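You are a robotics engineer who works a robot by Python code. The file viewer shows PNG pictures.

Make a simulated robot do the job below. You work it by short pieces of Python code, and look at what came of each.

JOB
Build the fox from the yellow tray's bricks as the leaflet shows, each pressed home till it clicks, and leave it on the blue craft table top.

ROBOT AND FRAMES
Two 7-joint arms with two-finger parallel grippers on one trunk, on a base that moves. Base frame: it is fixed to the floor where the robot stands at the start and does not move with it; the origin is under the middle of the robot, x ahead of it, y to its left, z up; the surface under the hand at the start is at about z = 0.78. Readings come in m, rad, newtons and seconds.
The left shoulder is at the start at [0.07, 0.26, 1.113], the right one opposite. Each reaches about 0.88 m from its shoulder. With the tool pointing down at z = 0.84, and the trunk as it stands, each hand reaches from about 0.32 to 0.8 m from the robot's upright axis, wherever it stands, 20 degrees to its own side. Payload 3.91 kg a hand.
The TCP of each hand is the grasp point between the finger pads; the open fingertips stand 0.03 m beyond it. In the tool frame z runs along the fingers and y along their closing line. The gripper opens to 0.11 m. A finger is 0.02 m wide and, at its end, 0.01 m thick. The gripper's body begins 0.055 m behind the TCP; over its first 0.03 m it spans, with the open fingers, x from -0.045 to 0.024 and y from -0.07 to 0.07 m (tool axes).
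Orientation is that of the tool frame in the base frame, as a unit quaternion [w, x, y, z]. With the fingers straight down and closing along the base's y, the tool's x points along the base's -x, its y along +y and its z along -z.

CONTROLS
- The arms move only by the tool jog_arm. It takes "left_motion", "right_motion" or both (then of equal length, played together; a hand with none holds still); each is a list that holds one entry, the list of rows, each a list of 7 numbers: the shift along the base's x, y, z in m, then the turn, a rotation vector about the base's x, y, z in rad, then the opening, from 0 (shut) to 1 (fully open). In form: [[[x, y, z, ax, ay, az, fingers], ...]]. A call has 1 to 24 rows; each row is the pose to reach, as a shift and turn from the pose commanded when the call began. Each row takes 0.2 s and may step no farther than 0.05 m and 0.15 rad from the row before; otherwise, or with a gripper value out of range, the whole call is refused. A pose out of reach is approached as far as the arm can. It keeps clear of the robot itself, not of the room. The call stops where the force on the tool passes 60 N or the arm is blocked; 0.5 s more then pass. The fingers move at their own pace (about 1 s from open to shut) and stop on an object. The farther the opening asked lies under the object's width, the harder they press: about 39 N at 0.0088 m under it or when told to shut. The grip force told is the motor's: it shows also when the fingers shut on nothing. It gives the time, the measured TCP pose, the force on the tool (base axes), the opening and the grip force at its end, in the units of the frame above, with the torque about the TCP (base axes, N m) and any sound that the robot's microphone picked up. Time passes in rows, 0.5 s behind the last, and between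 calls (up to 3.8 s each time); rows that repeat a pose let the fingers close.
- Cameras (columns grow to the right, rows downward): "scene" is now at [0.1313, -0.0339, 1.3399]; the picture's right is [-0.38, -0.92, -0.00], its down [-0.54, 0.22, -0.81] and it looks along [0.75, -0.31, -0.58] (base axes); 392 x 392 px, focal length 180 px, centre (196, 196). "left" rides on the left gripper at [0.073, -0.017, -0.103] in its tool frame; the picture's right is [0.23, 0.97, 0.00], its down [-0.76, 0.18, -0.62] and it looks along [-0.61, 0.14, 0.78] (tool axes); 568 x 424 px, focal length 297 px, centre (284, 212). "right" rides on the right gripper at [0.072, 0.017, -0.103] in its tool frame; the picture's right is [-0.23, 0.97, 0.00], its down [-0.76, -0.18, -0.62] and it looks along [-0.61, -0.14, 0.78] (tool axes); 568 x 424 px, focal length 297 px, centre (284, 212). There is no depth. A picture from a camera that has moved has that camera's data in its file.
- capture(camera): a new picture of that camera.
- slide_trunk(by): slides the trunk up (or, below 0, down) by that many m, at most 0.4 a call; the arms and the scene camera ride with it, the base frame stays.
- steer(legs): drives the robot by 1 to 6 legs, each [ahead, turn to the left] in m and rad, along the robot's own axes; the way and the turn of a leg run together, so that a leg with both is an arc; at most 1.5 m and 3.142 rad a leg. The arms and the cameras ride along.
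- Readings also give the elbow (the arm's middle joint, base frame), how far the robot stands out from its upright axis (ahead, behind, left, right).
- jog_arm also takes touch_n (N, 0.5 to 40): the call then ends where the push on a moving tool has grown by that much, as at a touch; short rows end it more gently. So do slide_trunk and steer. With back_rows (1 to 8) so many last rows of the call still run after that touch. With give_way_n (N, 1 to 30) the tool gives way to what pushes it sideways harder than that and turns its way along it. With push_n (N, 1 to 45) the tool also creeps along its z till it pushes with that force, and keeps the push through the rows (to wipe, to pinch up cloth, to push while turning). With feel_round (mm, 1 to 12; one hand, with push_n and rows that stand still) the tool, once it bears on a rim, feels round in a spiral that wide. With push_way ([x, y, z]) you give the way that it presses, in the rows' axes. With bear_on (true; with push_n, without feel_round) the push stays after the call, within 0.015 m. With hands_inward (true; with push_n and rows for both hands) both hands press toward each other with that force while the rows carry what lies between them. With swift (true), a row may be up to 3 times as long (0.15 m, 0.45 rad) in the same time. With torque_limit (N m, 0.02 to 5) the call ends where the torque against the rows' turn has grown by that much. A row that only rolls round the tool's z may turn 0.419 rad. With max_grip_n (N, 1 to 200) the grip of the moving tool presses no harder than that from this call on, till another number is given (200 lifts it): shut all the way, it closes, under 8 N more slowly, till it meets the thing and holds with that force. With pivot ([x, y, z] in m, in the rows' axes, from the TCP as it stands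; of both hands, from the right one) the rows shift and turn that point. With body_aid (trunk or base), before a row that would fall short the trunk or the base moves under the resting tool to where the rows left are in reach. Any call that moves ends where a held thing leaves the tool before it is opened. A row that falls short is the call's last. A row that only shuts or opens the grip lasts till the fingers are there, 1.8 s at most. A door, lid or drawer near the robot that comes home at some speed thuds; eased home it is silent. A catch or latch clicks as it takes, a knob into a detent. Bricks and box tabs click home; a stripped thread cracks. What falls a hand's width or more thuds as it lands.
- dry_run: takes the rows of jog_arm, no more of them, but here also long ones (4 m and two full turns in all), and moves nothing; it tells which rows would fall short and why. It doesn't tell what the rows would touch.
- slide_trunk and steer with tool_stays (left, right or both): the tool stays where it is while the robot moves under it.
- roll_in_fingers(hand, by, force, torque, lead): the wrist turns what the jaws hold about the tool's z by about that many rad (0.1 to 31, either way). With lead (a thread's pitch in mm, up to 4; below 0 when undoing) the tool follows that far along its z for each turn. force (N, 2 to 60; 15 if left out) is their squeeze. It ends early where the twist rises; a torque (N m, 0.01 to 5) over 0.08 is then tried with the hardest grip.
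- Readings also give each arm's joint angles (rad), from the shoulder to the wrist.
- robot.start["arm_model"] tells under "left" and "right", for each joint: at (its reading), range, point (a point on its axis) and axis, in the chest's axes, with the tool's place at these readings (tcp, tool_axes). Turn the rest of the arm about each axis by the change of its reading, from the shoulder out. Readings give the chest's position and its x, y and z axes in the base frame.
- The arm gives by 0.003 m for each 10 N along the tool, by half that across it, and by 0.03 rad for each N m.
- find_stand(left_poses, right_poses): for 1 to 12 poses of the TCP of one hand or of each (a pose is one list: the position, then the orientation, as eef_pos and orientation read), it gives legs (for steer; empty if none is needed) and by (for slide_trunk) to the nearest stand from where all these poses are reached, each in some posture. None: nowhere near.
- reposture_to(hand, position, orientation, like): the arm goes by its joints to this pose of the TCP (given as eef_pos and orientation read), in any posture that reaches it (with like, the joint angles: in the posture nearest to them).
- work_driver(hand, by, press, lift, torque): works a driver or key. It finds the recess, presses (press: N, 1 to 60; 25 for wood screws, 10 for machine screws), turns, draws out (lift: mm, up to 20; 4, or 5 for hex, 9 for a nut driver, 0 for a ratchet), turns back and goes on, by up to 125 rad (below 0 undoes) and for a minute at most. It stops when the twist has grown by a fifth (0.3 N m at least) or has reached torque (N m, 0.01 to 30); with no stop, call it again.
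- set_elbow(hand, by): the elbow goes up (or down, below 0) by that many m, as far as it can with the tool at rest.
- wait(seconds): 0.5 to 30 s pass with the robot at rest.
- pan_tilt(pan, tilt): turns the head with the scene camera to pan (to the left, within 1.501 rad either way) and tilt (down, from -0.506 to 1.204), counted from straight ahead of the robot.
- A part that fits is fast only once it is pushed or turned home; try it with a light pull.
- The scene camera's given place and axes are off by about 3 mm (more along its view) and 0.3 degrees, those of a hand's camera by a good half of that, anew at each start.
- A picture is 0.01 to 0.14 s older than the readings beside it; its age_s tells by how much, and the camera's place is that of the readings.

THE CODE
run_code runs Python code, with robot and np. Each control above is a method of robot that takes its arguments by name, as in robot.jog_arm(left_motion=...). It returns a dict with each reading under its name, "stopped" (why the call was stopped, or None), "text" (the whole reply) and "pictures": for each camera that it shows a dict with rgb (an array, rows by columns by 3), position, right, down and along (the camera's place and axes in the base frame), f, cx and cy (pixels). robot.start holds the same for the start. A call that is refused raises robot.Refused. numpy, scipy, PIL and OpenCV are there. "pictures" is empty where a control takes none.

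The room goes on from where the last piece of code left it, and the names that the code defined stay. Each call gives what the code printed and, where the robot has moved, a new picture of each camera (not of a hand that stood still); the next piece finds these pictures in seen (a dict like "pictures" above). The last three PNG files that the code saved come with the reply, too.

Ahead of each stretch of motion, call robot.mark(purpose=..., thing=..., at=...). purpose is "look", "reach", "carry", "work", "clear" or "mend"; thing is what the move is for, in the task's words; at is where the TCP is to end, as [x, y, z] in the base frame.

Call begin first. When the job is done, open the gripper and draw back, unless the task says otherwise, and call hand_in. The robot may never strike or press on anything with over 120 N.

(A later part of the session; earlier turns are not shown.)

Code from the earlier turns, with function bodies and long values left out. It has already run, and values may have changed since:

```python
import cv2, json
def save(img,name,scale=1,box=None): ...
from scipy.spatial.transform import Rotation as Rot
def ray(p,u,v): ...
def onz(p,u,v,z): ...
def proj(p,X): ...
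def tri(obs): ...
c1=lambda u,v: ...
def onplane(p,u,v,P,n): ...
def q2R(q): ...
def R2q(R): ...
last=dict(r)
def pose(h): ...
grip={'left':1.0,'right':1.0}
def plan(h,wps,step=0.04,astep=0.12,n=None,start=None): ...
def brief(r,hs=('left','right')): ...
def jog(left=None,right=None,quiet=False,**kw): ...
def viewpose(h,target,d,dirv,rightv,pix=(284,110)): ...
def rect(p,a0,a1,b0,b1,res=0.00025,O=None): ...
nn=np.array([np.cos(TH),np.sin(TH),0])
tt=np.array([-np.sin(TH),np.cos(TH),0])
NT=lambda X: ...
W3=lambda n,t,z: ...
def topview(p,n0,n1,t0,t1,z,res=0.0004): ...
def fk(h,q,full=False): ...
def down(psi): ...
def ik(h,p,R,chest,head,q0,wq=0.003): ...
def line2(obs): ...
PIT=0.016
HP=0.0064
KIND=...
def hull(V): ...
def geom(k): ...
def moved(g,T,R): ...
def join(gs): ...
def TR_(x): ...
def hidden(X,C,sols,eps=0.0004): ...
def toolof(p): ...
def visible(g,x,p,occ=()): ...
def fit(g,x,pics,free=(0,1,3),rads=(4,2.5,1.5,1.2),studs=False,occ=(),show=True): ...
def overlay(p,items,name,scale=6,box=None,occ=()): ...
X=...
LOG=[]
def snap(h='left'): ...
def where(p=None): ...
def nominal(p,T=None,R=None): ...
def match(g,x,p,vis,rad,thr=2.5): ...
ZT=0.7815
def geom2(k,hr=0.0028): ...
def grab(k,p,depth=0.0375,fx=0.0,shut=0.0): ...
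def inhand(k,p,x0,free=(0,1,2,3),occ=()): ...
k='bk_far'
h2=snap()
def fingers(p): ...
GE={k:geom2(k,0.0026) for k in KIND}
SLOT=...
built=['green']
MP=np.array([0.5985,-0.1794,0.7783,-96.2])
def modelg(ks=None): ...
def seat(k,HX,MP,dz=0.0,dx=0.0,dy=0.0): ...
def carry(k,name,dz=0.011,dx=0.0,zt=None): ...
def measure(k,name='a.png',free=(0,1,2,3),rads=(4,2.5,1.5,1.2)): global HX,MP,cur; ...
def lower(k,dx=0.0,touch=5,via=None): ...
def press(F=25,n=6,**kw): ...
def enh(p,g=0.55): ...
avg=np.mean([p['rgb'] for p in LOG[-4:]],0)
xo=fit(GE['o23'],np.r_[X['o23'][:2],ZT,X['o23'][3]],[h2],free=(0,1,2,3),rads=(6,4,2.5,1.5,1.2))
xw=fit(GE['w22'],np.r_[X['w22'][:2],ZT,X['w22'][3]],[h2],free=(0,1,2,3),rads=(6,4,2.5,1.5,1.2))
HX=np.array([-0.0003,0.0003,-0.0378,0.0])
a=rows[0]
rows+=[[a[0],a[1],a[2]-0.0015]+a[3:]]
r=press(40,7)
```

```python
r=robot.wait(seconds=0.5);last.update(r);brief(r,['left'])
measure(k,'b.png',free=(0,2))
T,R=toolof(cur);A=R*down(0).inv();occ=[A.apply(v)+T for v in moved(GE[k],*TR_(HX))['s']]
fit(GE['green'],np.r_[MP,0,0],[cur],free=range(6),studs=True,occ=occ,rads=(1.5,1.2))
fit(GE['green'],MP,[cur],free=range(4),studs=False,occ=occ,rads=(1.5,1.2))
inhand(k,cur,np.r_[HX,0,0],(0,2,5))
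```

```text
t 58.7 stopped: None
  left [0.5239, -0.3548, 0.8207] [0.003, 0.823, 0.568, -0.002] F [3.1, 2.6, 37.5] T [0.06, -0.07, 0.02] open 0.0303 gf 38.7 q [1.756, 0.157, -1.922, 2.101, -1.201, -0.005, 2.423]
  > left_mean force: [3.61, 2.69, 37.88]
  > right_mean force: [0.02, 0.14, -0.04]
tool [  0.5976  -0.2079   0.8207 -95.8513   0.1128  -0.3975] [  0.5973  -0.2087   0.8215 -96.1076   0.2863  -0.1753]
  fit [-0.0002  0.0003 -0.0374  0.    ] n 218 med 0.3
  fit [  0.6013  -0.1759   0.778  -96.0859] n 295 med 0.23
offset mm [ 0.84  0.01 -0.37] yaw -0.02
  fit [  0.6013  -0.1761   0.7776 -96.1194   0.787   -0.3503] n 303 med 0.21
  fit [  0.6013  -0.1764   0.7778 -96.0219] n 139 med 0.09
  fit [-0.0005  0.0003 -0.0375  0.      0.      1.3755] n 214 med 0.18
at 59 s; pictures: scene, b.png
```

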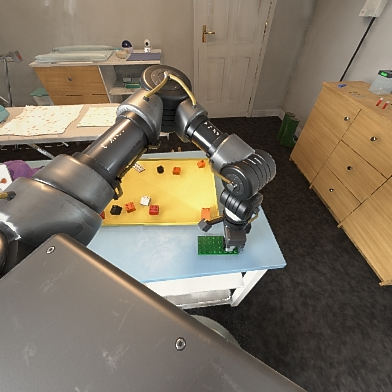

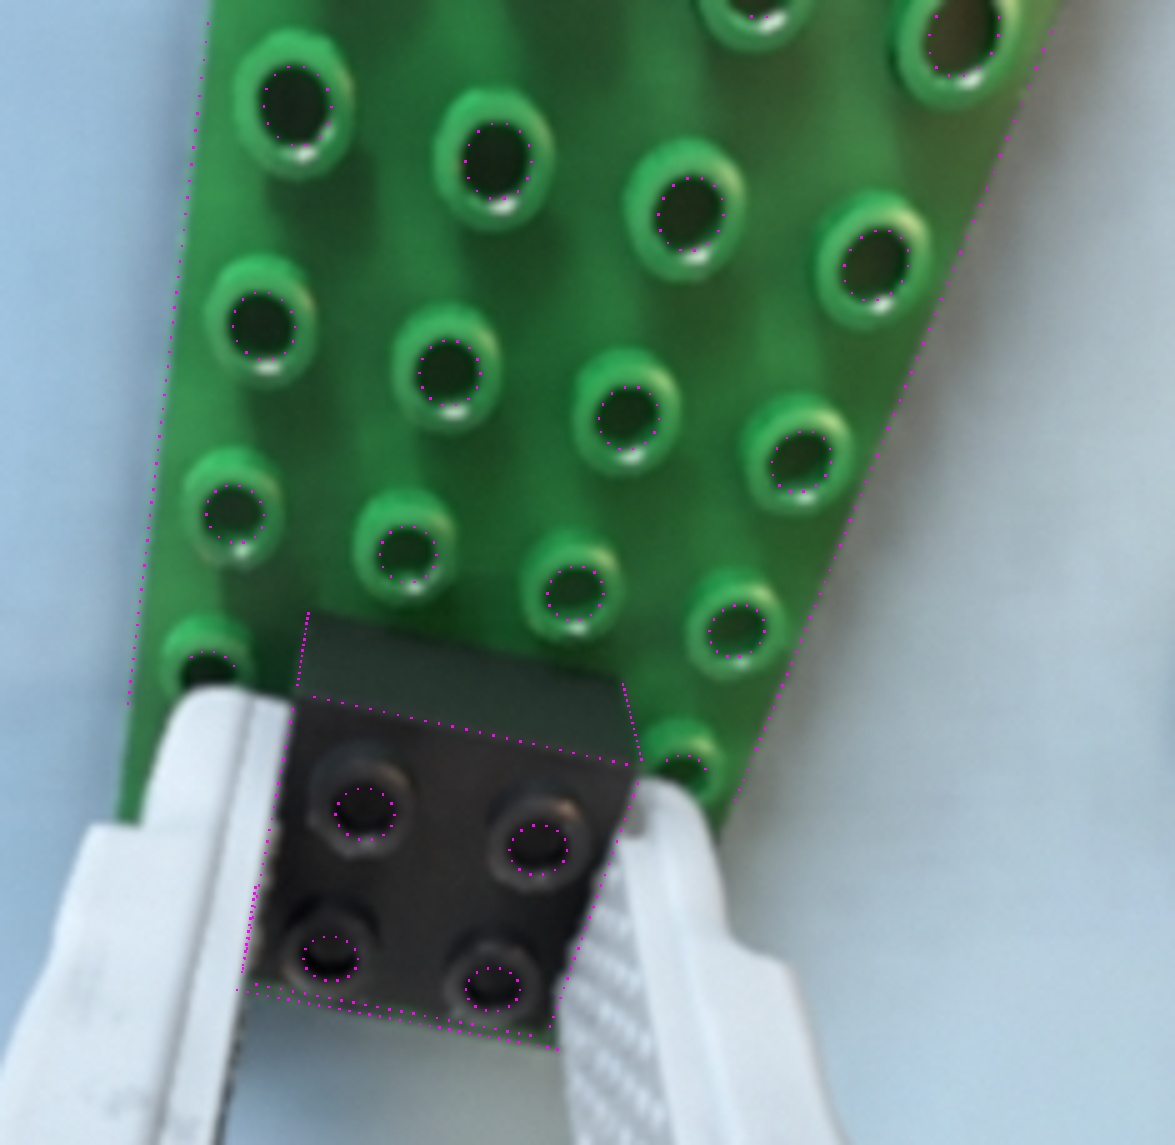

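```python
g=grip['left']
r=jog(left=[[0,0,0.007,0,0,0,g],[0,0,0.0135,0,0,0,g]]);measure(k,'b.png',free=(0,2))
```

```text
t 59.4 stopped: None
  left [0.524, -0.355, 0.8208] [0.001, 0.823, 0.568, -0.003] F [-0.3, 0.9, 3.1] T [-0.08, -0.05, 0.05] open 0.0303 gf 39.3 q [1.758, 0.159, -1.916, 2.11, -1.204, -0.003, 2.429]
  > left joints allow a turn about the tool's z of: [5.411, -0.524]
tool [  0.5978  -0.2081   0.8208 -95.8505  -0.1359  -0.3359] [  0.5963  -0.2097   0.821  -96.1107  -0.0305  -0.249 ]
  fit [-0.0002  0.0003 -0.0375  0.    ] n 219 med 0.3
  fit [  0.6001  -0.1772   0.7773 -96.0698] n 293 med 0.21
offset mm [ 0.73  0.03 -0.14] yaw -0.04
at 59 s; pictures: scene, b.png
```

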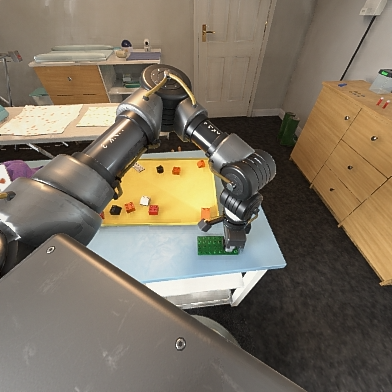

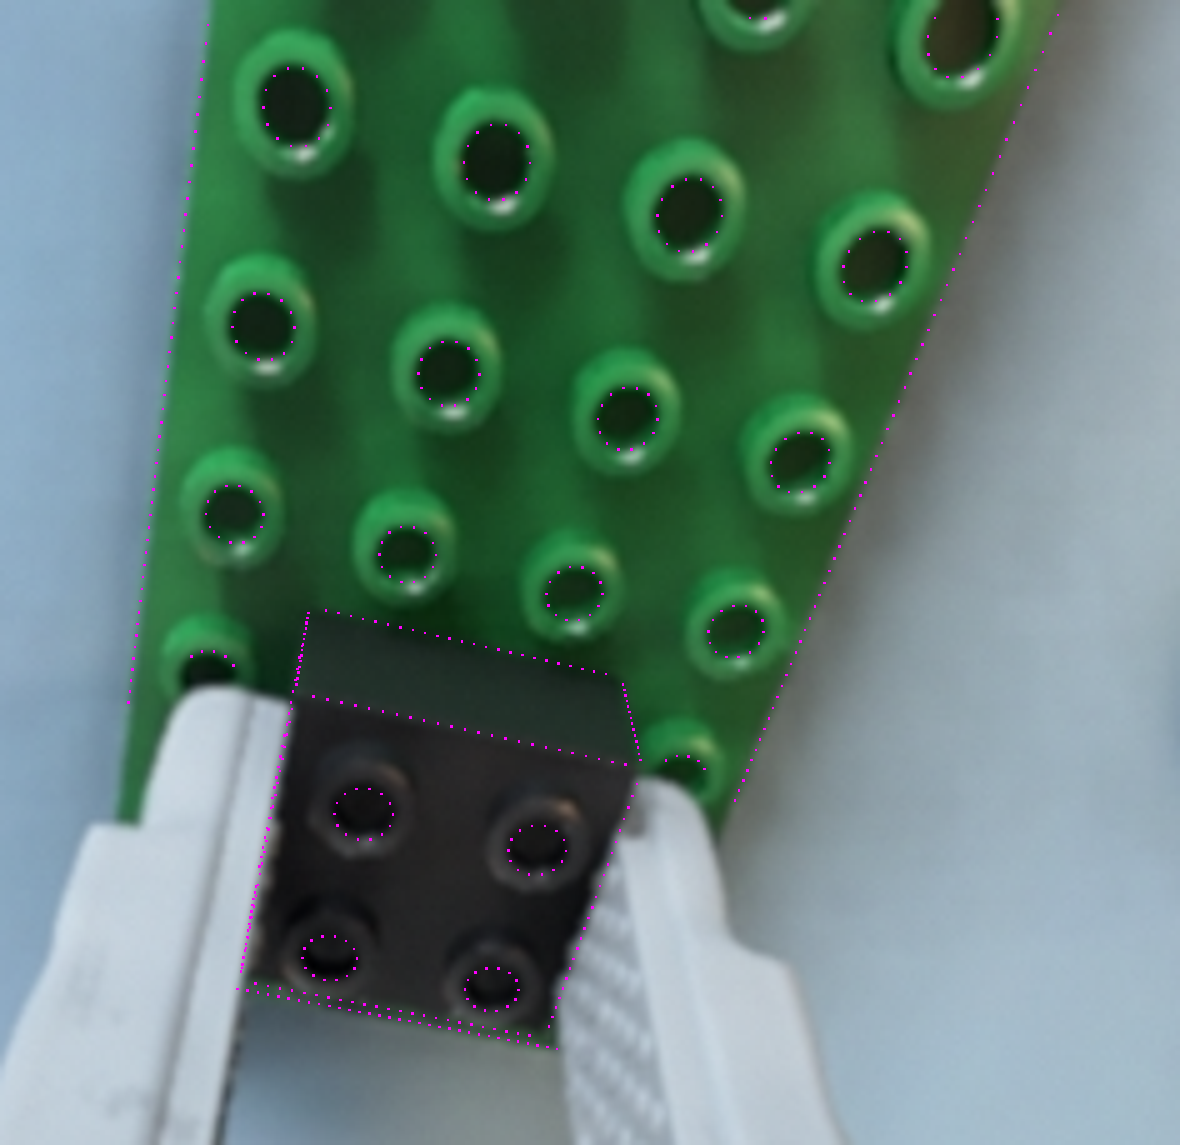

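```python
def tug(k,F=None,lift=0.0025):
    F=last['left_ft_force'][2] if F is None else F
    g=grip['left'];u=0.00038*F+lift;z0=toolof(cur)[0][2]
    r=jog(left=[[0,0,u*0.55,0,0,0,g],[0,0,u,0,0,0,g]])
    MP[2]+=lift
    return measure(k,'b.png',free=(0,2))
def release(name,lift=0.0025,w=0.046,up=0.04):
    g=grip['left'];go=w/0.11;p=pose('left')[0]
    robot.mark(purpose='clear',thing=name,at=(p+[0,0,up]).tolist())
    r=jog(left=[[0,0,-lift,0,0,0,g],[0,0,-lift,0,0,0,go],[0,0,up*0.2,0,0,0,go],[0,0,up*0.6,0,0,0,go],[0,0,up,0,0,0,go]])
    MP[2]-=lift
def check(name='c.png'):
    global MP,chk
    chk=p=snap();mg=modelg();MP=fit(mg,MP,[p],free=(0,1,2,3),studs=False);overlay(p,[(mg,MP)],name,5)
e=tug(k)
if abs(e[2])<0.001:
    release('black 2x2 brick');built.append(k);check()
    T,R=TR_(MP);fit(GE[k],np.r_[NT(T+R.apply([2*PIT,0,HP])),MP[3]],[chk],free=(0,1,2,3),rads=(1.5,1.2));print(NT(T+R.apply([2*PIT,0,HP])))
```

```text
t 60.0 stopped: None
  left [0.5237, -0.3545, 0.8242] [-0.002, 0.823, 0.568, -0.002] F [0.1, -0.4, 0.0] T [-0.03, 0.02, 0.02] open 0.0303 gf 39.0 q [1.763, 0.161, -1.913, 2.114, -1.204, 0.007, 2.431]
  > left joints allow a turn about the tool's z of: [5.411, -0.524]
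tool [  0.5973  -0.2077   0.8242 -95.8507  -0.3231  -0.0256] [  0.596   -0.2075   0.8257 -96.1696  -0.1617  -0.0832]
  fit [-0.0001  0.0003 -0.0375  0.    ] n 212 med 0.3
  fit [  0.5997  -0.1748   0.782  -96.1246] n 298 med 0.21
offset mm [ 0.82  0.03 -0.17] yaw -0.04
t 61.6 stopped: None
  left [0.5245, -0.3547, 0.8647] [-0.001, 0.823, 0.568, -0.002] F [-0.5, 0.2, -1.2] T [0.0, -0.02, -0.02] open 0.0465 gf 0.1 q [1.84, 0.18, -1.85, 2.142, -1.232, 0.099, 2.456]
  > left joints allow a turn about the tool's z of: [5.411, -0.524]
  fit [  0.599   -0.1769   0.7776 -96.015 ] n 368 med 0.19
  fit [  0.5954  -0.2089   0.7842 -95.7921] n 142 med 0.23
[ 0.5956 -0.2087  0.784 ]
at 62 s; pictures: scene, left, b.png, c.png
```

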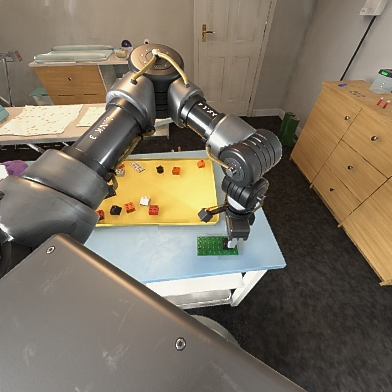

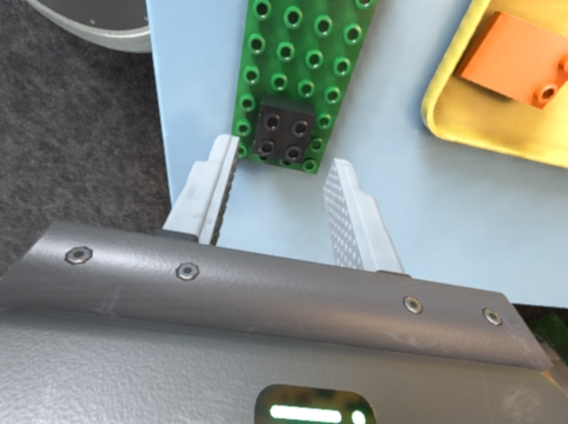

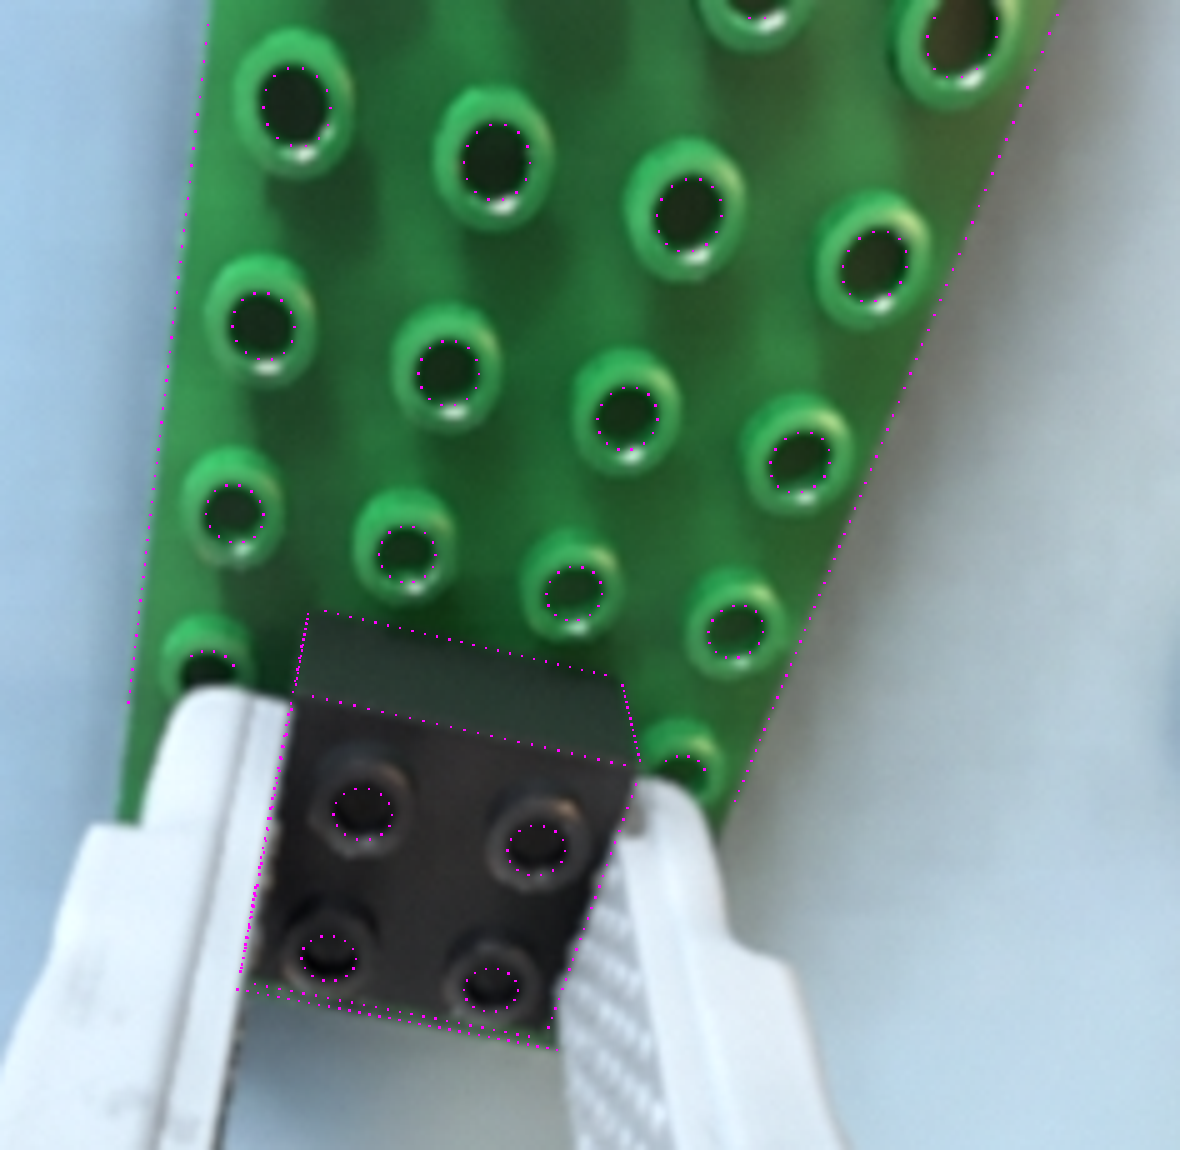

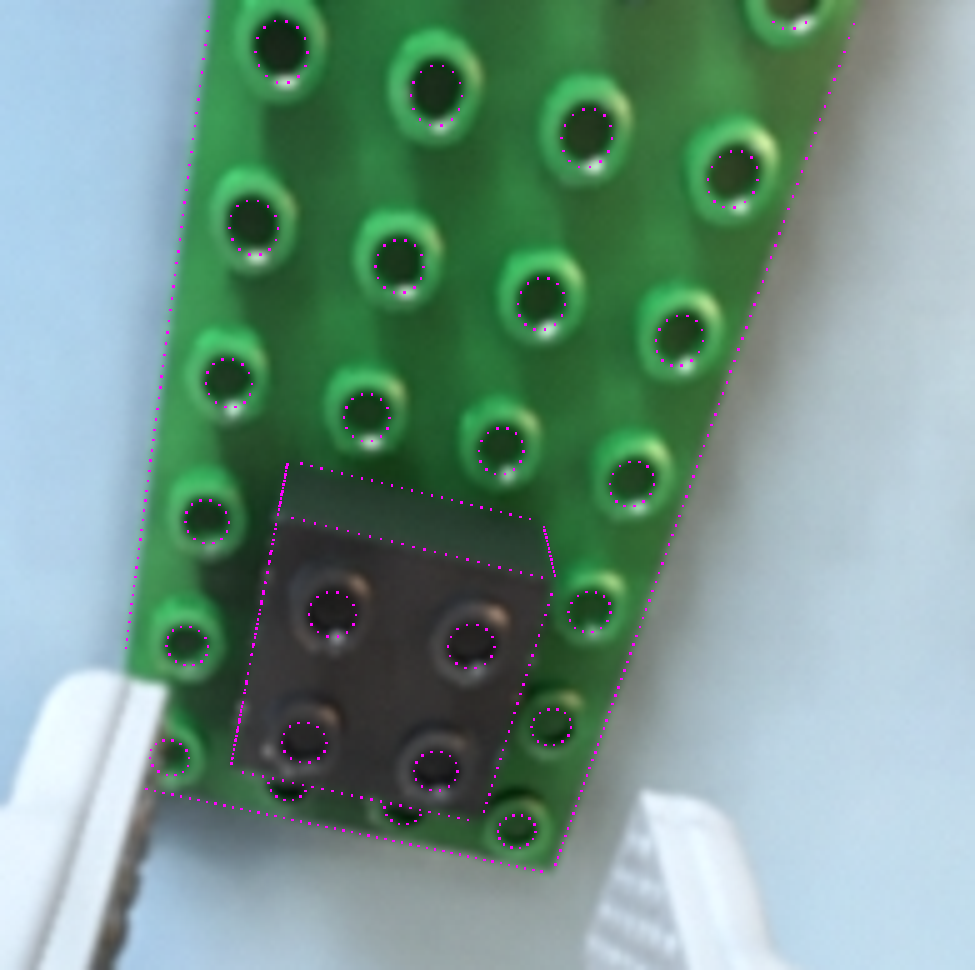

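```python
SH=0.0041;GE={j:geom2(j,0.0026) for j in KIND};SH=0.0045
def hover(k,name,w=0.046,z=0.858,zt=0.885,rads=(7,4,2.5,1.5,1.2)):
    global hv
    x=X[k];P=W3(*x[:2],z);R=down(x[3]);p0,R0=pose('left');d=P-p0;d[2]=0;d/=np.linalg.norm(d);up=lambda p,z:np.r_[p[:2],z]
    rows=plan('left',[(up(p0+0.02*d,max(p0[2]+0.008,0.875)),None),(up(p0+0.08*d,max(zt,p0[2]+0.008)),Rot.from_rotvec(0.15*(R*R0.inv()).as_rotvec())*R0),(up(P-0.025*d,zt-0.005),R,w/0.11),(P,R)],step=0.04)
    t=robot.dry_run(left_motion=[rows])['text']
    if 'every row' not in t: print(t);return None
    robot.mark(purpose='reach',thing=name,at=W3(*x[:2],0.819).tolist())
    r=jog(left=rows);hv=snap();print(where(),where(hv),r['chest position'],NT(np.array(r['left_elbow'])))
    X[k][2]=ZT;X[k]=fit(GE[k],X[k],[hv],rads=rads);fit(GE[k],X[k],[hv],free=(0,1,2,3),studs=True,rads=(1.5,1.2))
    overlay(hv,[(GE[k],X[k])],'a.png',7)
k='o23';hover(k,'orange 2x3 brick')
```

```text
t 65.5 stopped: None
  left [1.0696, -0.074, 0.8591] [0.001, 0.978, 0.21, 0.001] F [-0.1, -0.2, 0.5] T [-0.04, 0.04, 0.01] open 0.0465 gf 0.1 q [1.843, 0.86, -2.466, 0.723, -1.215, 0.625, -0.375]
  > left joints allow a turn about the tool's z of: [2.618, -3.665]
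[   1.0526    0.204     0.8591 -140.8368    0.1541   -0.0499] [   1.0506    0.2044    0.8588 -140.8702    0.0412   -0.0975] [0.209, -0.0965, 1.1114] [0.8057 0.2085 1.1592]
  fit [   1.049     0.2058    0.7815 -141.1474] n 158 med 0.18
  fit [   1.0491    0.206     0.7825 -141.1614] n 230 med 0.21
at 66 s; pictures: scene, left, a.png
```

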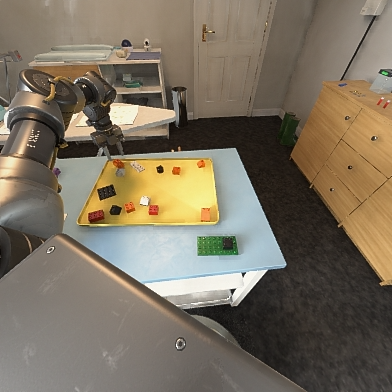

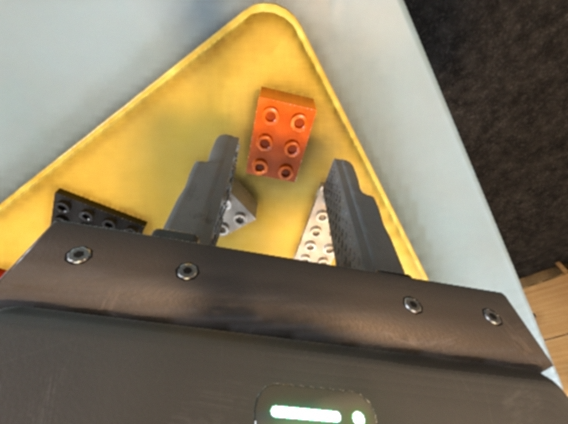

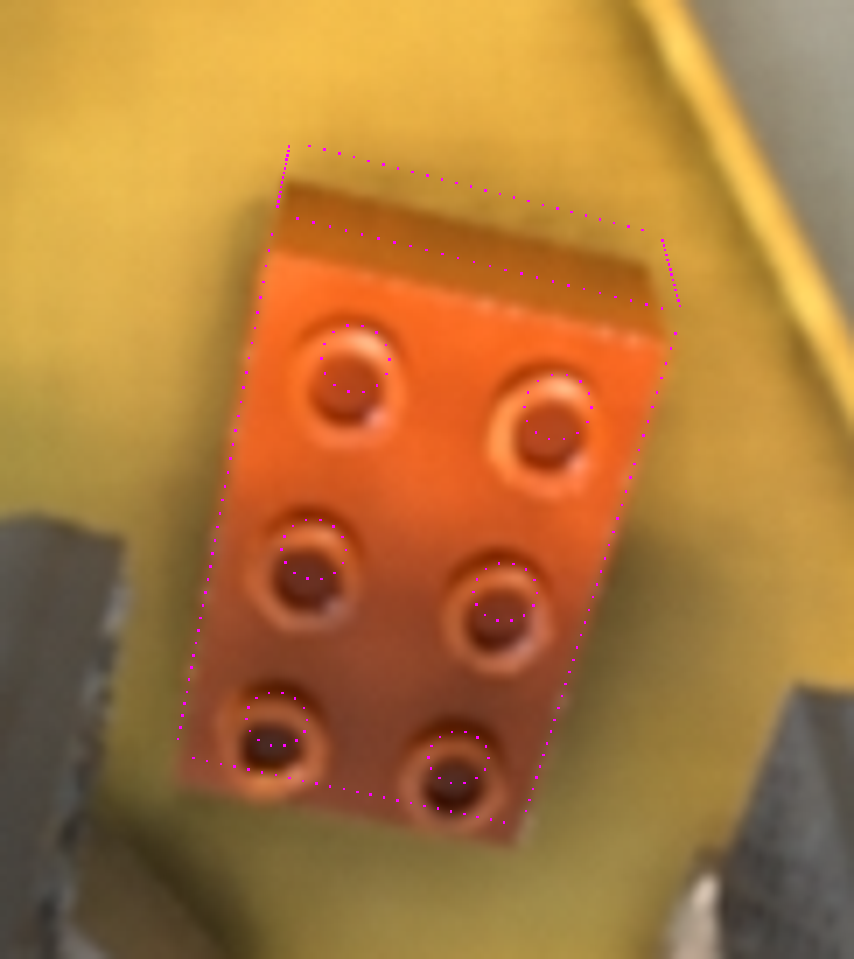

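```python
def coarse(g,x,p,rng=0.005,stp=0.0005,occ=(),yaws=(0,),zs=(0,)):
    x=np.array(x,float);best=(-1,None);I=cv2.GaussianBlur(p['rgb'].astype(np.float32),(0,0),0.7)
    gx=cv2.Sobel(I,cv2.CV_32F,1,0)/8;gy=cv2.Sobel(I,cv2.CV_32F,0,1)/8
    o=np.arange(-rng,rng+1e-9,stp);O=np.array([(a,b,z) for a in o for b in o for z in zs]);OW=O[:,:1]*nn+O[:,1:2]*tt+O[:,2:]*[0,0,1]
    for dy in yaws:
        y=x.copy();y[3]+=dy;vis=visible(g,y,p,occ);T,R=TR_(y);P=R.apply(g['p'][vis])+T
        d=proj(p,P+1e-4*R.apply(g['t'][vis]))-proj(p,P);d/=np.linalg.norm(d,axis=1)[:,None]+1e-12
        uv=(proj(p,(P[None]+OW[:,None]).reshape(-1,3)).reshape(len(O),-1,2)-0.5).astype(np.float32)
        G=-cv2.remap(gx,uv[...,0],uv[...,1],cv2.INTER_LINEAR)*d[None,:,1:2]+cv2.remap(gy,uv[...,0],uv[...,1],cv2.INTER_LINEAR)*d[None,:,0:1]
        s=np.sqrt(np.minimum(np.linalg.norm(G,axis=2),40)).mean(1);i=s.argmax()
        if s[i]>best[0]: y[:3]+=O[i];best=(s[i],y)
    return best[1]
def locate(k,p,**kw):
    X[k][2]=ZT;x=coarse(GE[k],X[k],p,**kw);X[k]=fit(GE[k],x,[p],rads=(2,1.5,1.2),studs=True);fit(GE[k],X[k],[p],free=(0,1,2,3),studs=True,rads=(1.5,1.2))
    overlay(p,[(GE[k],X[k])],'a.png',7)
def hover(k,name,w=0.046,z=0.858,zt=0.885,**kw):
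    global hv
    x=X[k];P=W3(*x[:2],z);R=down(x[3]);p0,R0=pose('left');d=P-p0;d[2]=0;d/=np.linalg.norm(d);up=lambda p,z:np.r_[p[:2],z]
    rows=plan('left',[(up(p0+0.02*d,max(p0[2]+0.008,0.875)),None),(up(p0+0.08*d,max(zt,p0[2]+0.008)),Rot.from_rotvec(0.15*(R*R0.inv()).as_rotvec())*R0),(up(P-0.025*d,zt-0.005),R,w/0.11),(P,R)],step=0.04)
    t=robot.dry_run(left_motion=[rows])['text']
    if 'every row' not in t: print(t);return None
    robot.mark(purpose='reach',thing=name,at=W3(*x[:2],0.819).tolist())
    r=jog(left=rows);hv=snap();print(where(),where(hv),r['chest position'],NT(np.array(r['left_elbow'])))
    locate(k,hv,yaws=(-3,-1.5,0,1.5,3),**kw)
locate(k,hv)
```

```text
fit [   1.047     0.2042    0.7815 -140.7938] n 259 med 0.22
  fit [   1.0471    0.2043    0.7819 -140.7749] n 259 med 0.22
at 66 s; pictures: a.png
```

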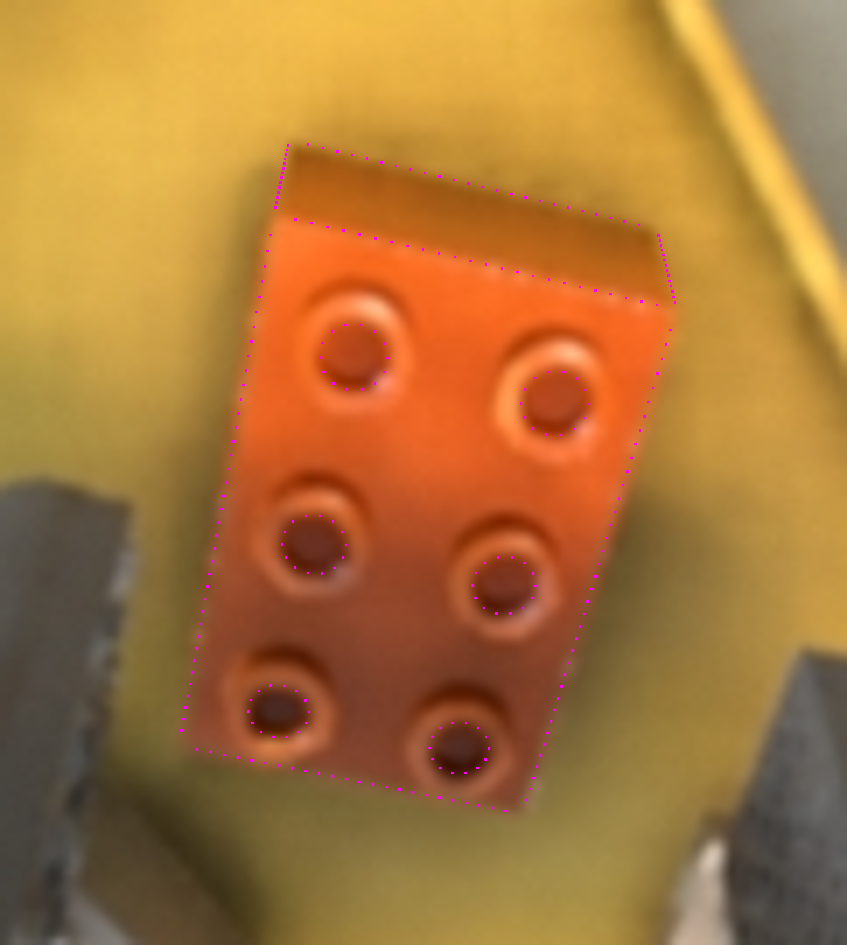

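```python
def measure(k,name='a.png',free=(0,1,2,3),search=True):
    global HX,MP,cur
    cur=p=snap();print('tool',where(),where(p))
    HX=inhand(k,p,HX,free);T,R=toolof(p);A=R*down(0).inv()
    occ=[A.apply(v)+T for v in moved(GE[k],*TR_(HX))['s']]
    mg=modelg()
    if search: MP=coarse(mg,MP,p,0.003,occ=occ,zs=(-0.001,0,0.001))
    MP=fit(mg,MP,[p],free=(0,1,2,3),studs=True,occ=occ,rads=(2.5,1.5,1.2))
    c=A.apply(W3(*HX[:3]))+T;Tm,Rm=TR_(MP);e=Rm.inv().apply(c-Tm)-[SLOT[k][0]*PIT,0,SLOT[k][1]]
    xb=np.r_[NT(c),where(p)[3]+HX[3]]
    print('offset mm',(e*1000).round(2),'yaw',round((xb[3]-MP[3]-SLOT[k][2]+180)%360-180,2))
    if name: overlay(p,[(mg,MP),(GE[k],xb)],name,4)
    return e
def take(k,depth=0.0375,fx=0.0,flip=0):
    global HX
    w=KIND[k][1]*PIT
    x0=X[k].copy();X[k][3]+=flip
    r=grab(k,hv,depth,fx,shut=(w-0.012)/0.11);X[k]=x0;p=snap();print(where(),where(p))
    HX=coarse(GE[k],[0.0005-fx,0.0004,-depth,-flip],nominal(p),0.002)
    HX=inhand(k,p,HX);overlay(nominal(p),[(GE[k],HX)],'b.png',5)
    return abs(r['left_opening']-(w-0.0017))<0.001 and r['stopped'] is None
if take(k):
    r=carry(k,'orange 2x3 brick',dx=-0.005);measure(k)
```

```text
t 67.5 stopped: None
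  left [1.0663, -0.0725, 0.8175] [0.001, 0.978, 0.21, 0.001] F [0.1, 1.0, -0.4] T [0.02, 0.03, 0.03] open 0.0305 gf 39.4 q [1.712, 0.888, -2.297, 0.695, -1.215, 0.522, -0.4]
  > left joints allow a turn about the tool's z of: [2.793, -3.84]
[   1.049     0.2046    0.8175 -140.8368    0.1541   -0.0499] [   1.0476    0.2041    0.816  -140.7917    0.1603   -0.1059]
  fit [-0.0001  0.0002 -0.0352  0.1659] n 298 med 0.29
t 72.2 stopped: None
  left [0.5371, -0.3146, 0.832] [0.001, 0.823, 0.567, -0.001] F [1.1, -0.5, -0.4] T [-0.03, -0.01, 0.02] open 0.0305 gf 38.9 q [1.798, 0.239, -1.941, 2.267, -1.187, -0.028, 2.492]
  > left joints allow a turn about the tool's z of: [5.411, -0.524]
tool [  0.6     -0.1656   0.832  -95.9452   0.0127  -0.1617] [  0.5993  -0.1649   0.8302 -96.1924  -0.014   -0.1456]
  fit [-0.0001  0.0001 -0.0351  0.1382] n 307 med 0.2
  fit [  0.6007  -0.1763   0.7769 -95.8774] n 422 med 0.25
offset mm [-3.21 -2.49 11.8 ] yaw -0.18
at 72 s; pictures: scene, left, b.png, a.png
```

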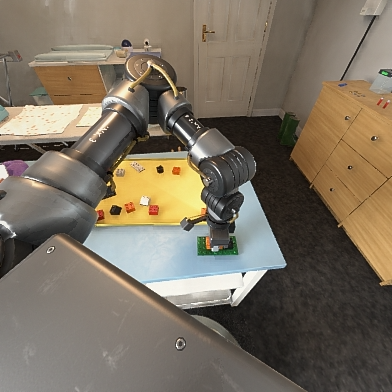

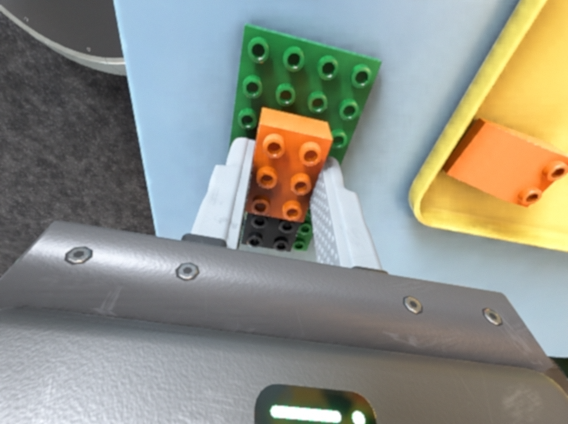

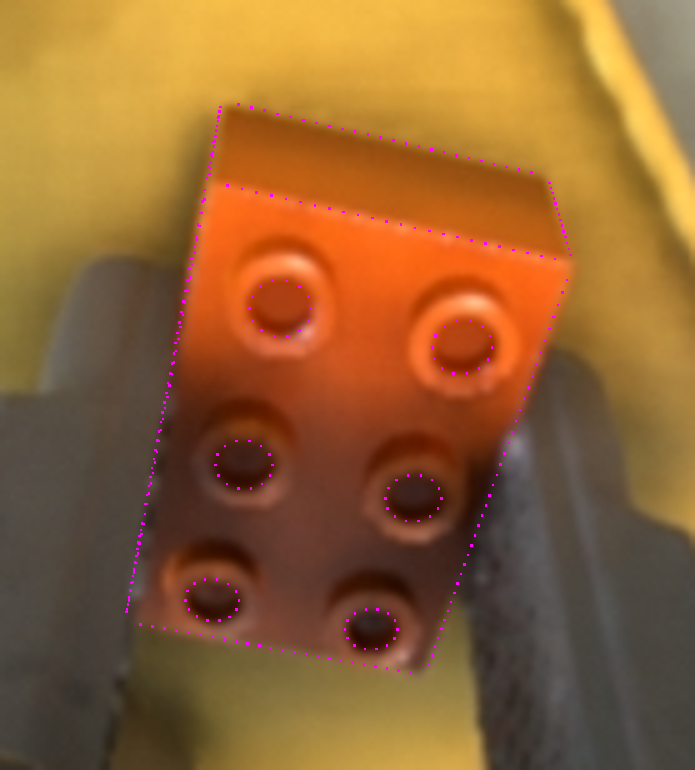

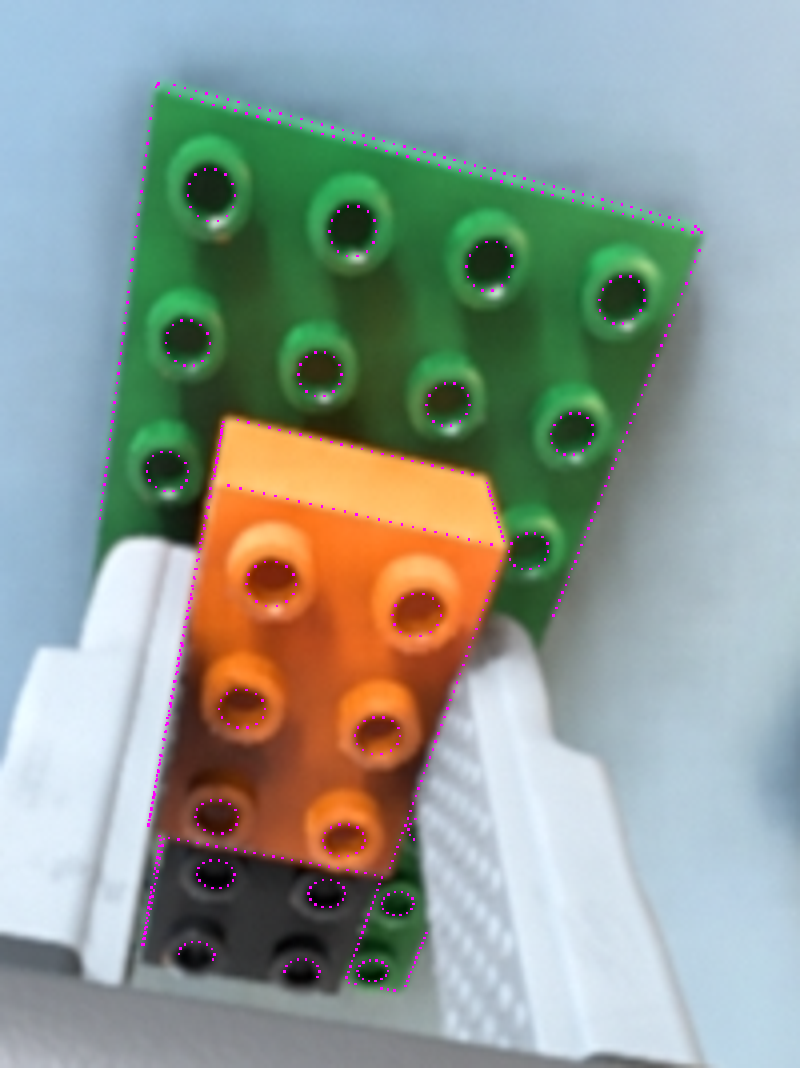

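```python
robot.mark(purpose='work',thing='orange 2x3 brick',at=seat(k,HX,MP)[0].tolist())
r=lower(k,dx=0.0001);e=measure(k)
if np.abs(e[:2]).max()<0.0006:
    r=press(40,7);e=measure(k,'b.png')
```

```text
t 74.4 stopped: stopped in row 8 (left hand): the force on the tool changed by as much as was asked; the commanded pose now lies on the row's line, as far along as the tool got
  left [0.5389, -0.3186, 0.8224] [0.001, 0.824, 0.567, -0.001] F [0.5, -0.2, 1.1] T [0.05, -0.05, -0.02] open 0.0305 gf 38.8 q [1.78, 0.232, -1.951, 2.241, -1.183, -0.04, 2.471]
  > left joints allow a turn about the tool's z of: [5.411, -0.524]
  > stopped in row 8 (left hand): the force on the tool changed by as much as was asked; the commanded pose now lies on the row's line, as far along as the tool got
tool [  0.6028  -0.169    0.8224 -96.0102   0.0126  -0.1615] [  0.6012  -0.1687   0.8237 -96.2122   0.0343   0.0053]
  fit [-0.      0.0001 -0.0351  0.1242] n 307 med 0.21
  fit [  0.6008  -0.1766   0.7787 -96.0954] n 399 med 0.19
offset mm [ 0.04 -0.26  3.5 ] yaw 0.01
t 75.9 stopped: None
  left [0.5377, -0.3187, 0.8192] [0.001, 0.823, 0.567, 0.0] F [4.1, 3.1, 41.2] T [0.26, 0.13, -0.01] open 0.0304 gf 38.9 q [1.77, 0.234, -1.953, 2.231, -1.187, -0.045, 2.459]
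  > left_mean force: [2.96, 2.25, 28.69]
  > right_mean force: [-0.2, 0.14, 0.0]
  > left joints allow a turn about the tool's z of: [5.411, -0.524]
tool [  0.6016  -0.1695   0.8192 -95.9453   0.0872  -0.0745] [  0.6015  -0.1683   0.8192 -96.1415   0.1275   0.0007]
  fit [-0.      0.0001 -0.0352  0.1171] n 307 med 0.21
  fit [  0.6011  -0.1763   0.7766 -96.0461] n 385 med 0.2
offset mm [ 0.06 -0.24  1.01] yaw 0.02
at 76 s; pictures: scene, left, a.png, b.png
```

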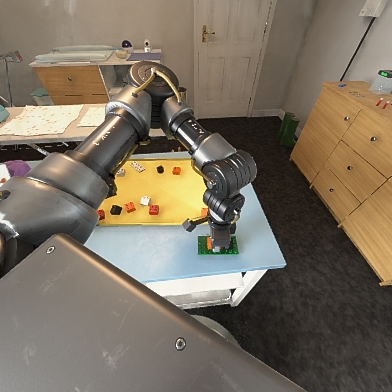

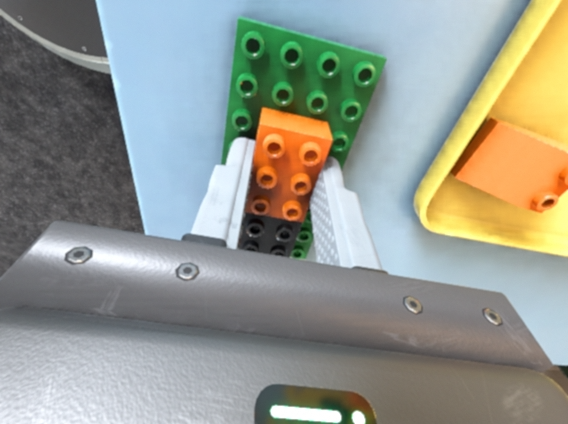

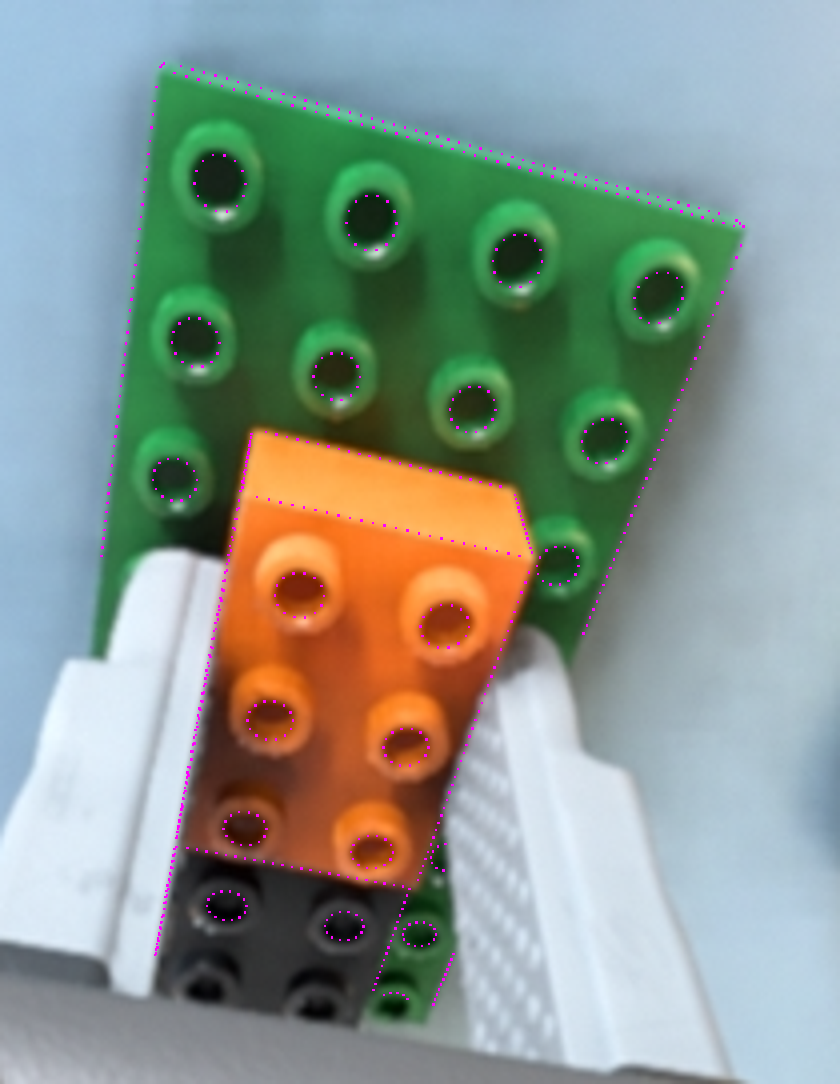

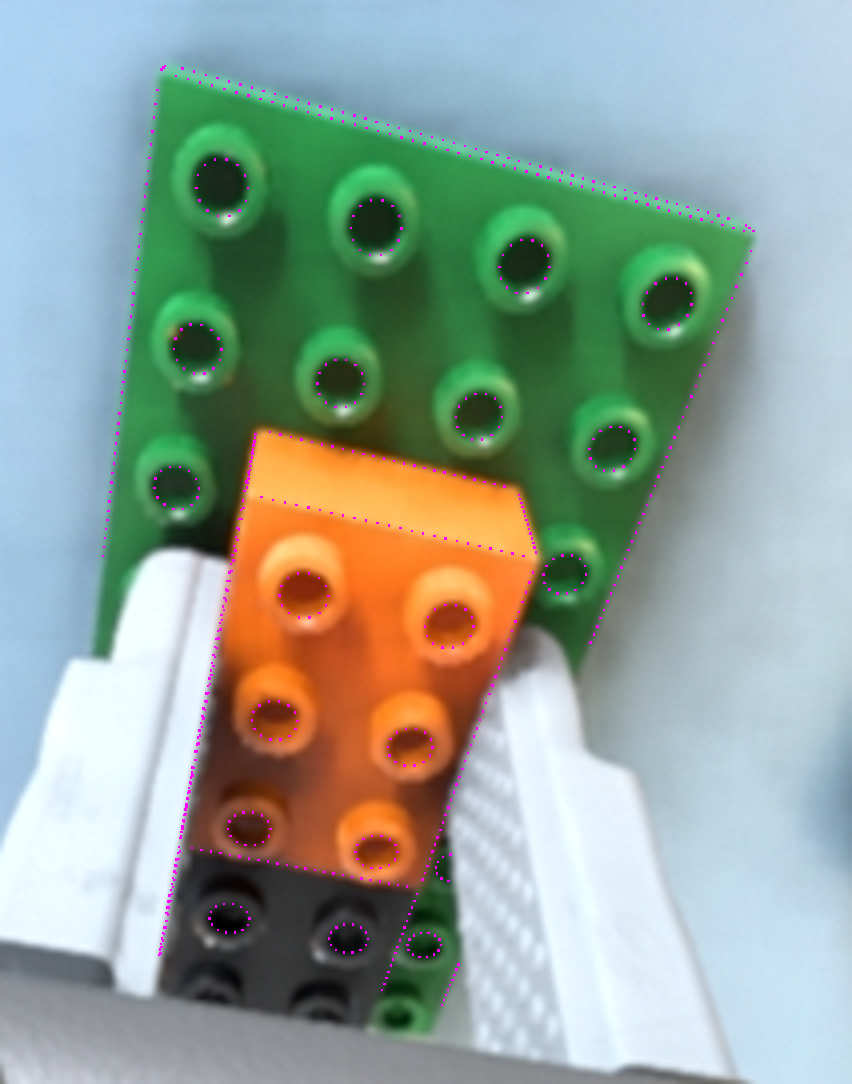

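```python
robot.mark(purpose='mend',thing='orange 2x3 brick',at=(pose('left')[0]+[0,0,0.003]).tolist())
g=grip['left'];go=0.037/0.11;u=0.00038*40
r=jog(left=[[0,0,u/2,0,0,0,g],[0,0,u,0,0,0,g],[0,0,u,0,0,0,go],[0,0,u+0.004,0,0,0,go],[0,0,u+0.004,0,0,0,g]])
HX[2]-=0.004;HX=coarse(GE[k],HX,nominal(snap()),0.002,zs=(-0.001,0,0.001));e=measure(k,None)
robot.mark(purpose='work',thing='orange 2x3 brick',at=seat(k,HX,MP)[0].tolist())
r=press(40,6);e=measure(k,'b.png')
```

```text
t 77.6 stopped: None
  left [0.5369, -0.3185, 0.8248] [0.0, 0.823, 0.567, 0.0] F [-0.5, -0.4, 0.3] T [-0.01, -0.03, -0.03] open 0.0306 gf 39.1 q [1.78, 0.232, -1.943, 2.244, -1.192, -0.037, 2.477]
  > left joints allow a turn about the tool's z of: [5.411, -0.524]
tool [  0.6008  -0.1695   0.8248 -95.9452   0.       0.    ] [  0.5991  -0.1691   0.8252 -96.2607   0.0029  -0.0214]
  fit [-0.0001  0.0001 -0.0397  0.0538] n 304 med 0.21
  fit [  0.5986  -0.1769   0.7783 -96.1468] n 421 med 0.21
offset mm [ 0.15 -0.23  0.83] yaw -0.06
t 79.2 stopped: None
  left [0.5368, -0.3176, 0.8244] [0.004, 0.823, 0.567, 0.0] F [3.3, 4.2, 38.5] T [0.1, -0.04, 0.02] open 0.0306 gf 39.1 q [1.773, 0.23, -1.944, 2.238, -1.196, -0.045, 2.471]
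  > left_mean force: [2.83, 2.64, 30.49]
  > right_mean force: [-0.11, -0.09, -0.09]
  > left joints allow a turn about the tool's z of: [5.411, -0.524]
  > heard: click
tool [  0.6005  -0.1686   0.8244 -95.9461   0.3487  -0.2979] [  0.6004  -0.1696   0.8242 -96.2435   0.3996  -0.2772]
  fit [-0.0001  0.0002 -0.0393  0.3665] n 307 med 0.2
  fit [  0.6002  -0.1774   0.7785 -96.0469] n 436 med 0.21
offset mm [ 0.24 -0.16  0.02] yaw 0.17
at 79 s; pictures: scene, left, b.png
```

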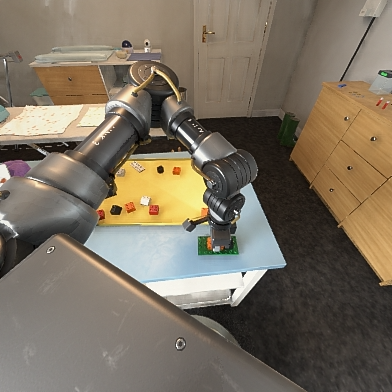

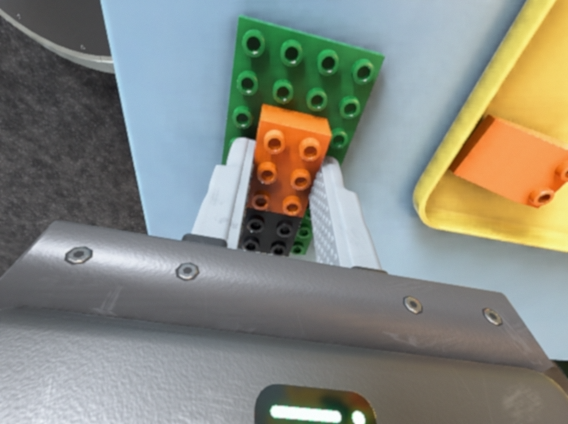

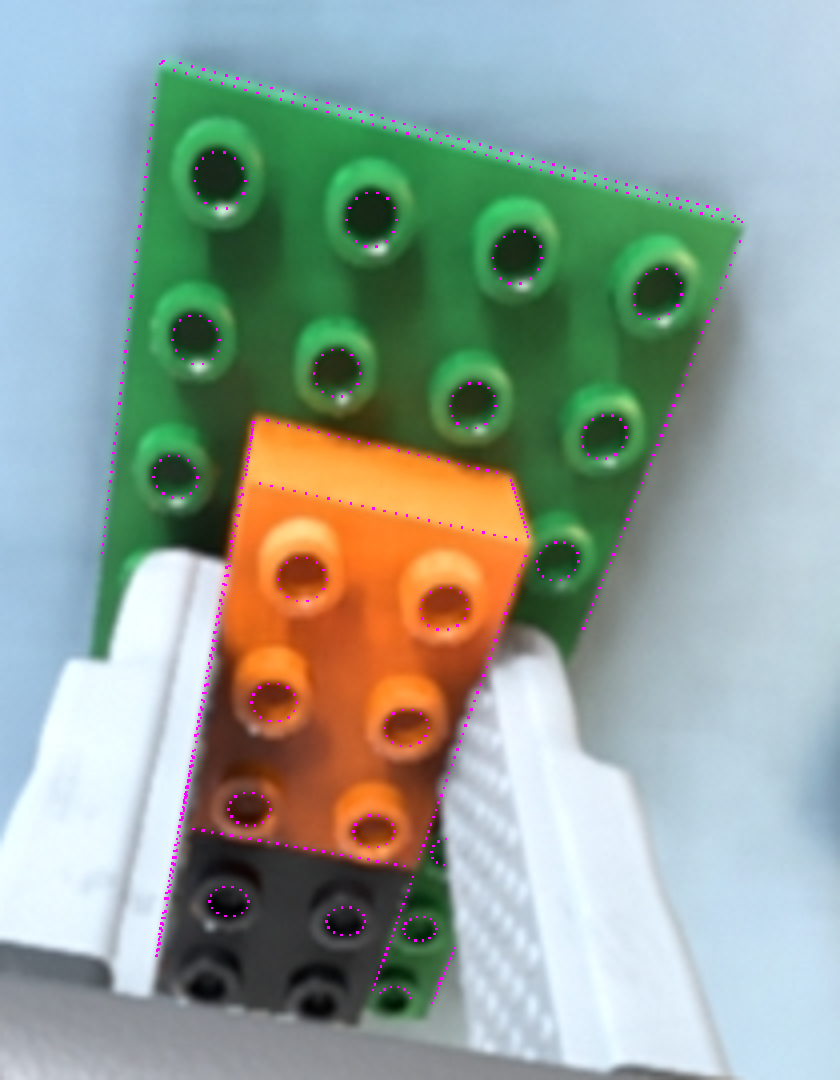

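```python
def finish(k,name,w=0.046):
    e=tug(k)
    if abs(e[2])<0.0012:
        release(name,w=w);built.append(k);check();return True
    print('NOT RELEASED');return False
X['o22a']=np.array([0.78,0.1195,ZT,-68.])
if finish(k,'orange 2x3 brick'):
    k='o22a';hover(k,'orange 2x2 brick',rng=0.007)
```

```text
t 80.1 stopped: None
  left [0.538, -0.3189, 0.8257] [0.001, 0.824, 0.566, 0.0] F [0.6, -0.5, -0.5] T [0.05, -0.02, -0.02] open 0.0306 gf 39.0 q [1.782, 0.234, -1.934, 2.244, -1.199, -0.031, 2.477]
  > left joints allow a turn about the tool's z of: [5.411, -0.524]
tool [  0.602   -0.1696   0.8257 -96.1047   0.087   -0.0746] [  0.6004  -0.1691   0.8274 -96.2077  -0.0506   0.0196]
  fit [ 0.      0.0002 -0.0394  0.3665] n 303 med 0.2
  fit [  0.5999  -0.1768   0.7817 -95.9275] n 442 med 0.26
offset mm [ 0.38 -0.14 -0.12] yaw 0.09
t 81.6 stopped: None
  left [0.5369, -0.3184, 0.8665] [0.002, 0.824, 0.567, 0.001] F [0.0, 0.5, 0.6] T [0.04, -0.01, 0.0] open 0.0463 gf 0.1 q [1.866, 0.251, -1.873, 2.281, -1.216, 0.072, 2.508]
  > left joints allow a turn about the tool's z of: [5.411, -0.349]
  fit [  0.6002  -0.1768   0.7782 -96.2129] n 678 med 0.23
t 84.2 stopped: None
  left [0.7844, -0.0832, 0.8584] [-0.004, 0.662, 0.75, -0.003] F [0.2, 1.2, -0.1] T [-0.01, -0.06, -0.01] open 0.0463 gf 0.1 q [2.11, 1.271, -2.201, 2.253, -1.388, 0.059, 1.939]
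  > left joints allow a turn about the tool's z of: [4.887, -1.047]
[  0.7794   0.1216   0.8584 -67.9426  -0.5634  -0.103 ] [  0.7791   0.1208   0.8579 -68.0499  -0.7148  -0.0521] [0.2102, -0.0974, 1.1124] [0.7418 0.35   1.1655]
  fit [  0.782    0.1195   0.7815 -68.7396] n 239 med 0.26
  fit [  0.7824   0.119    0.7801 -68.6309] n 241 med 0.23
at 84 s; pictures: scene, left, b.png, c.png, a.png
```

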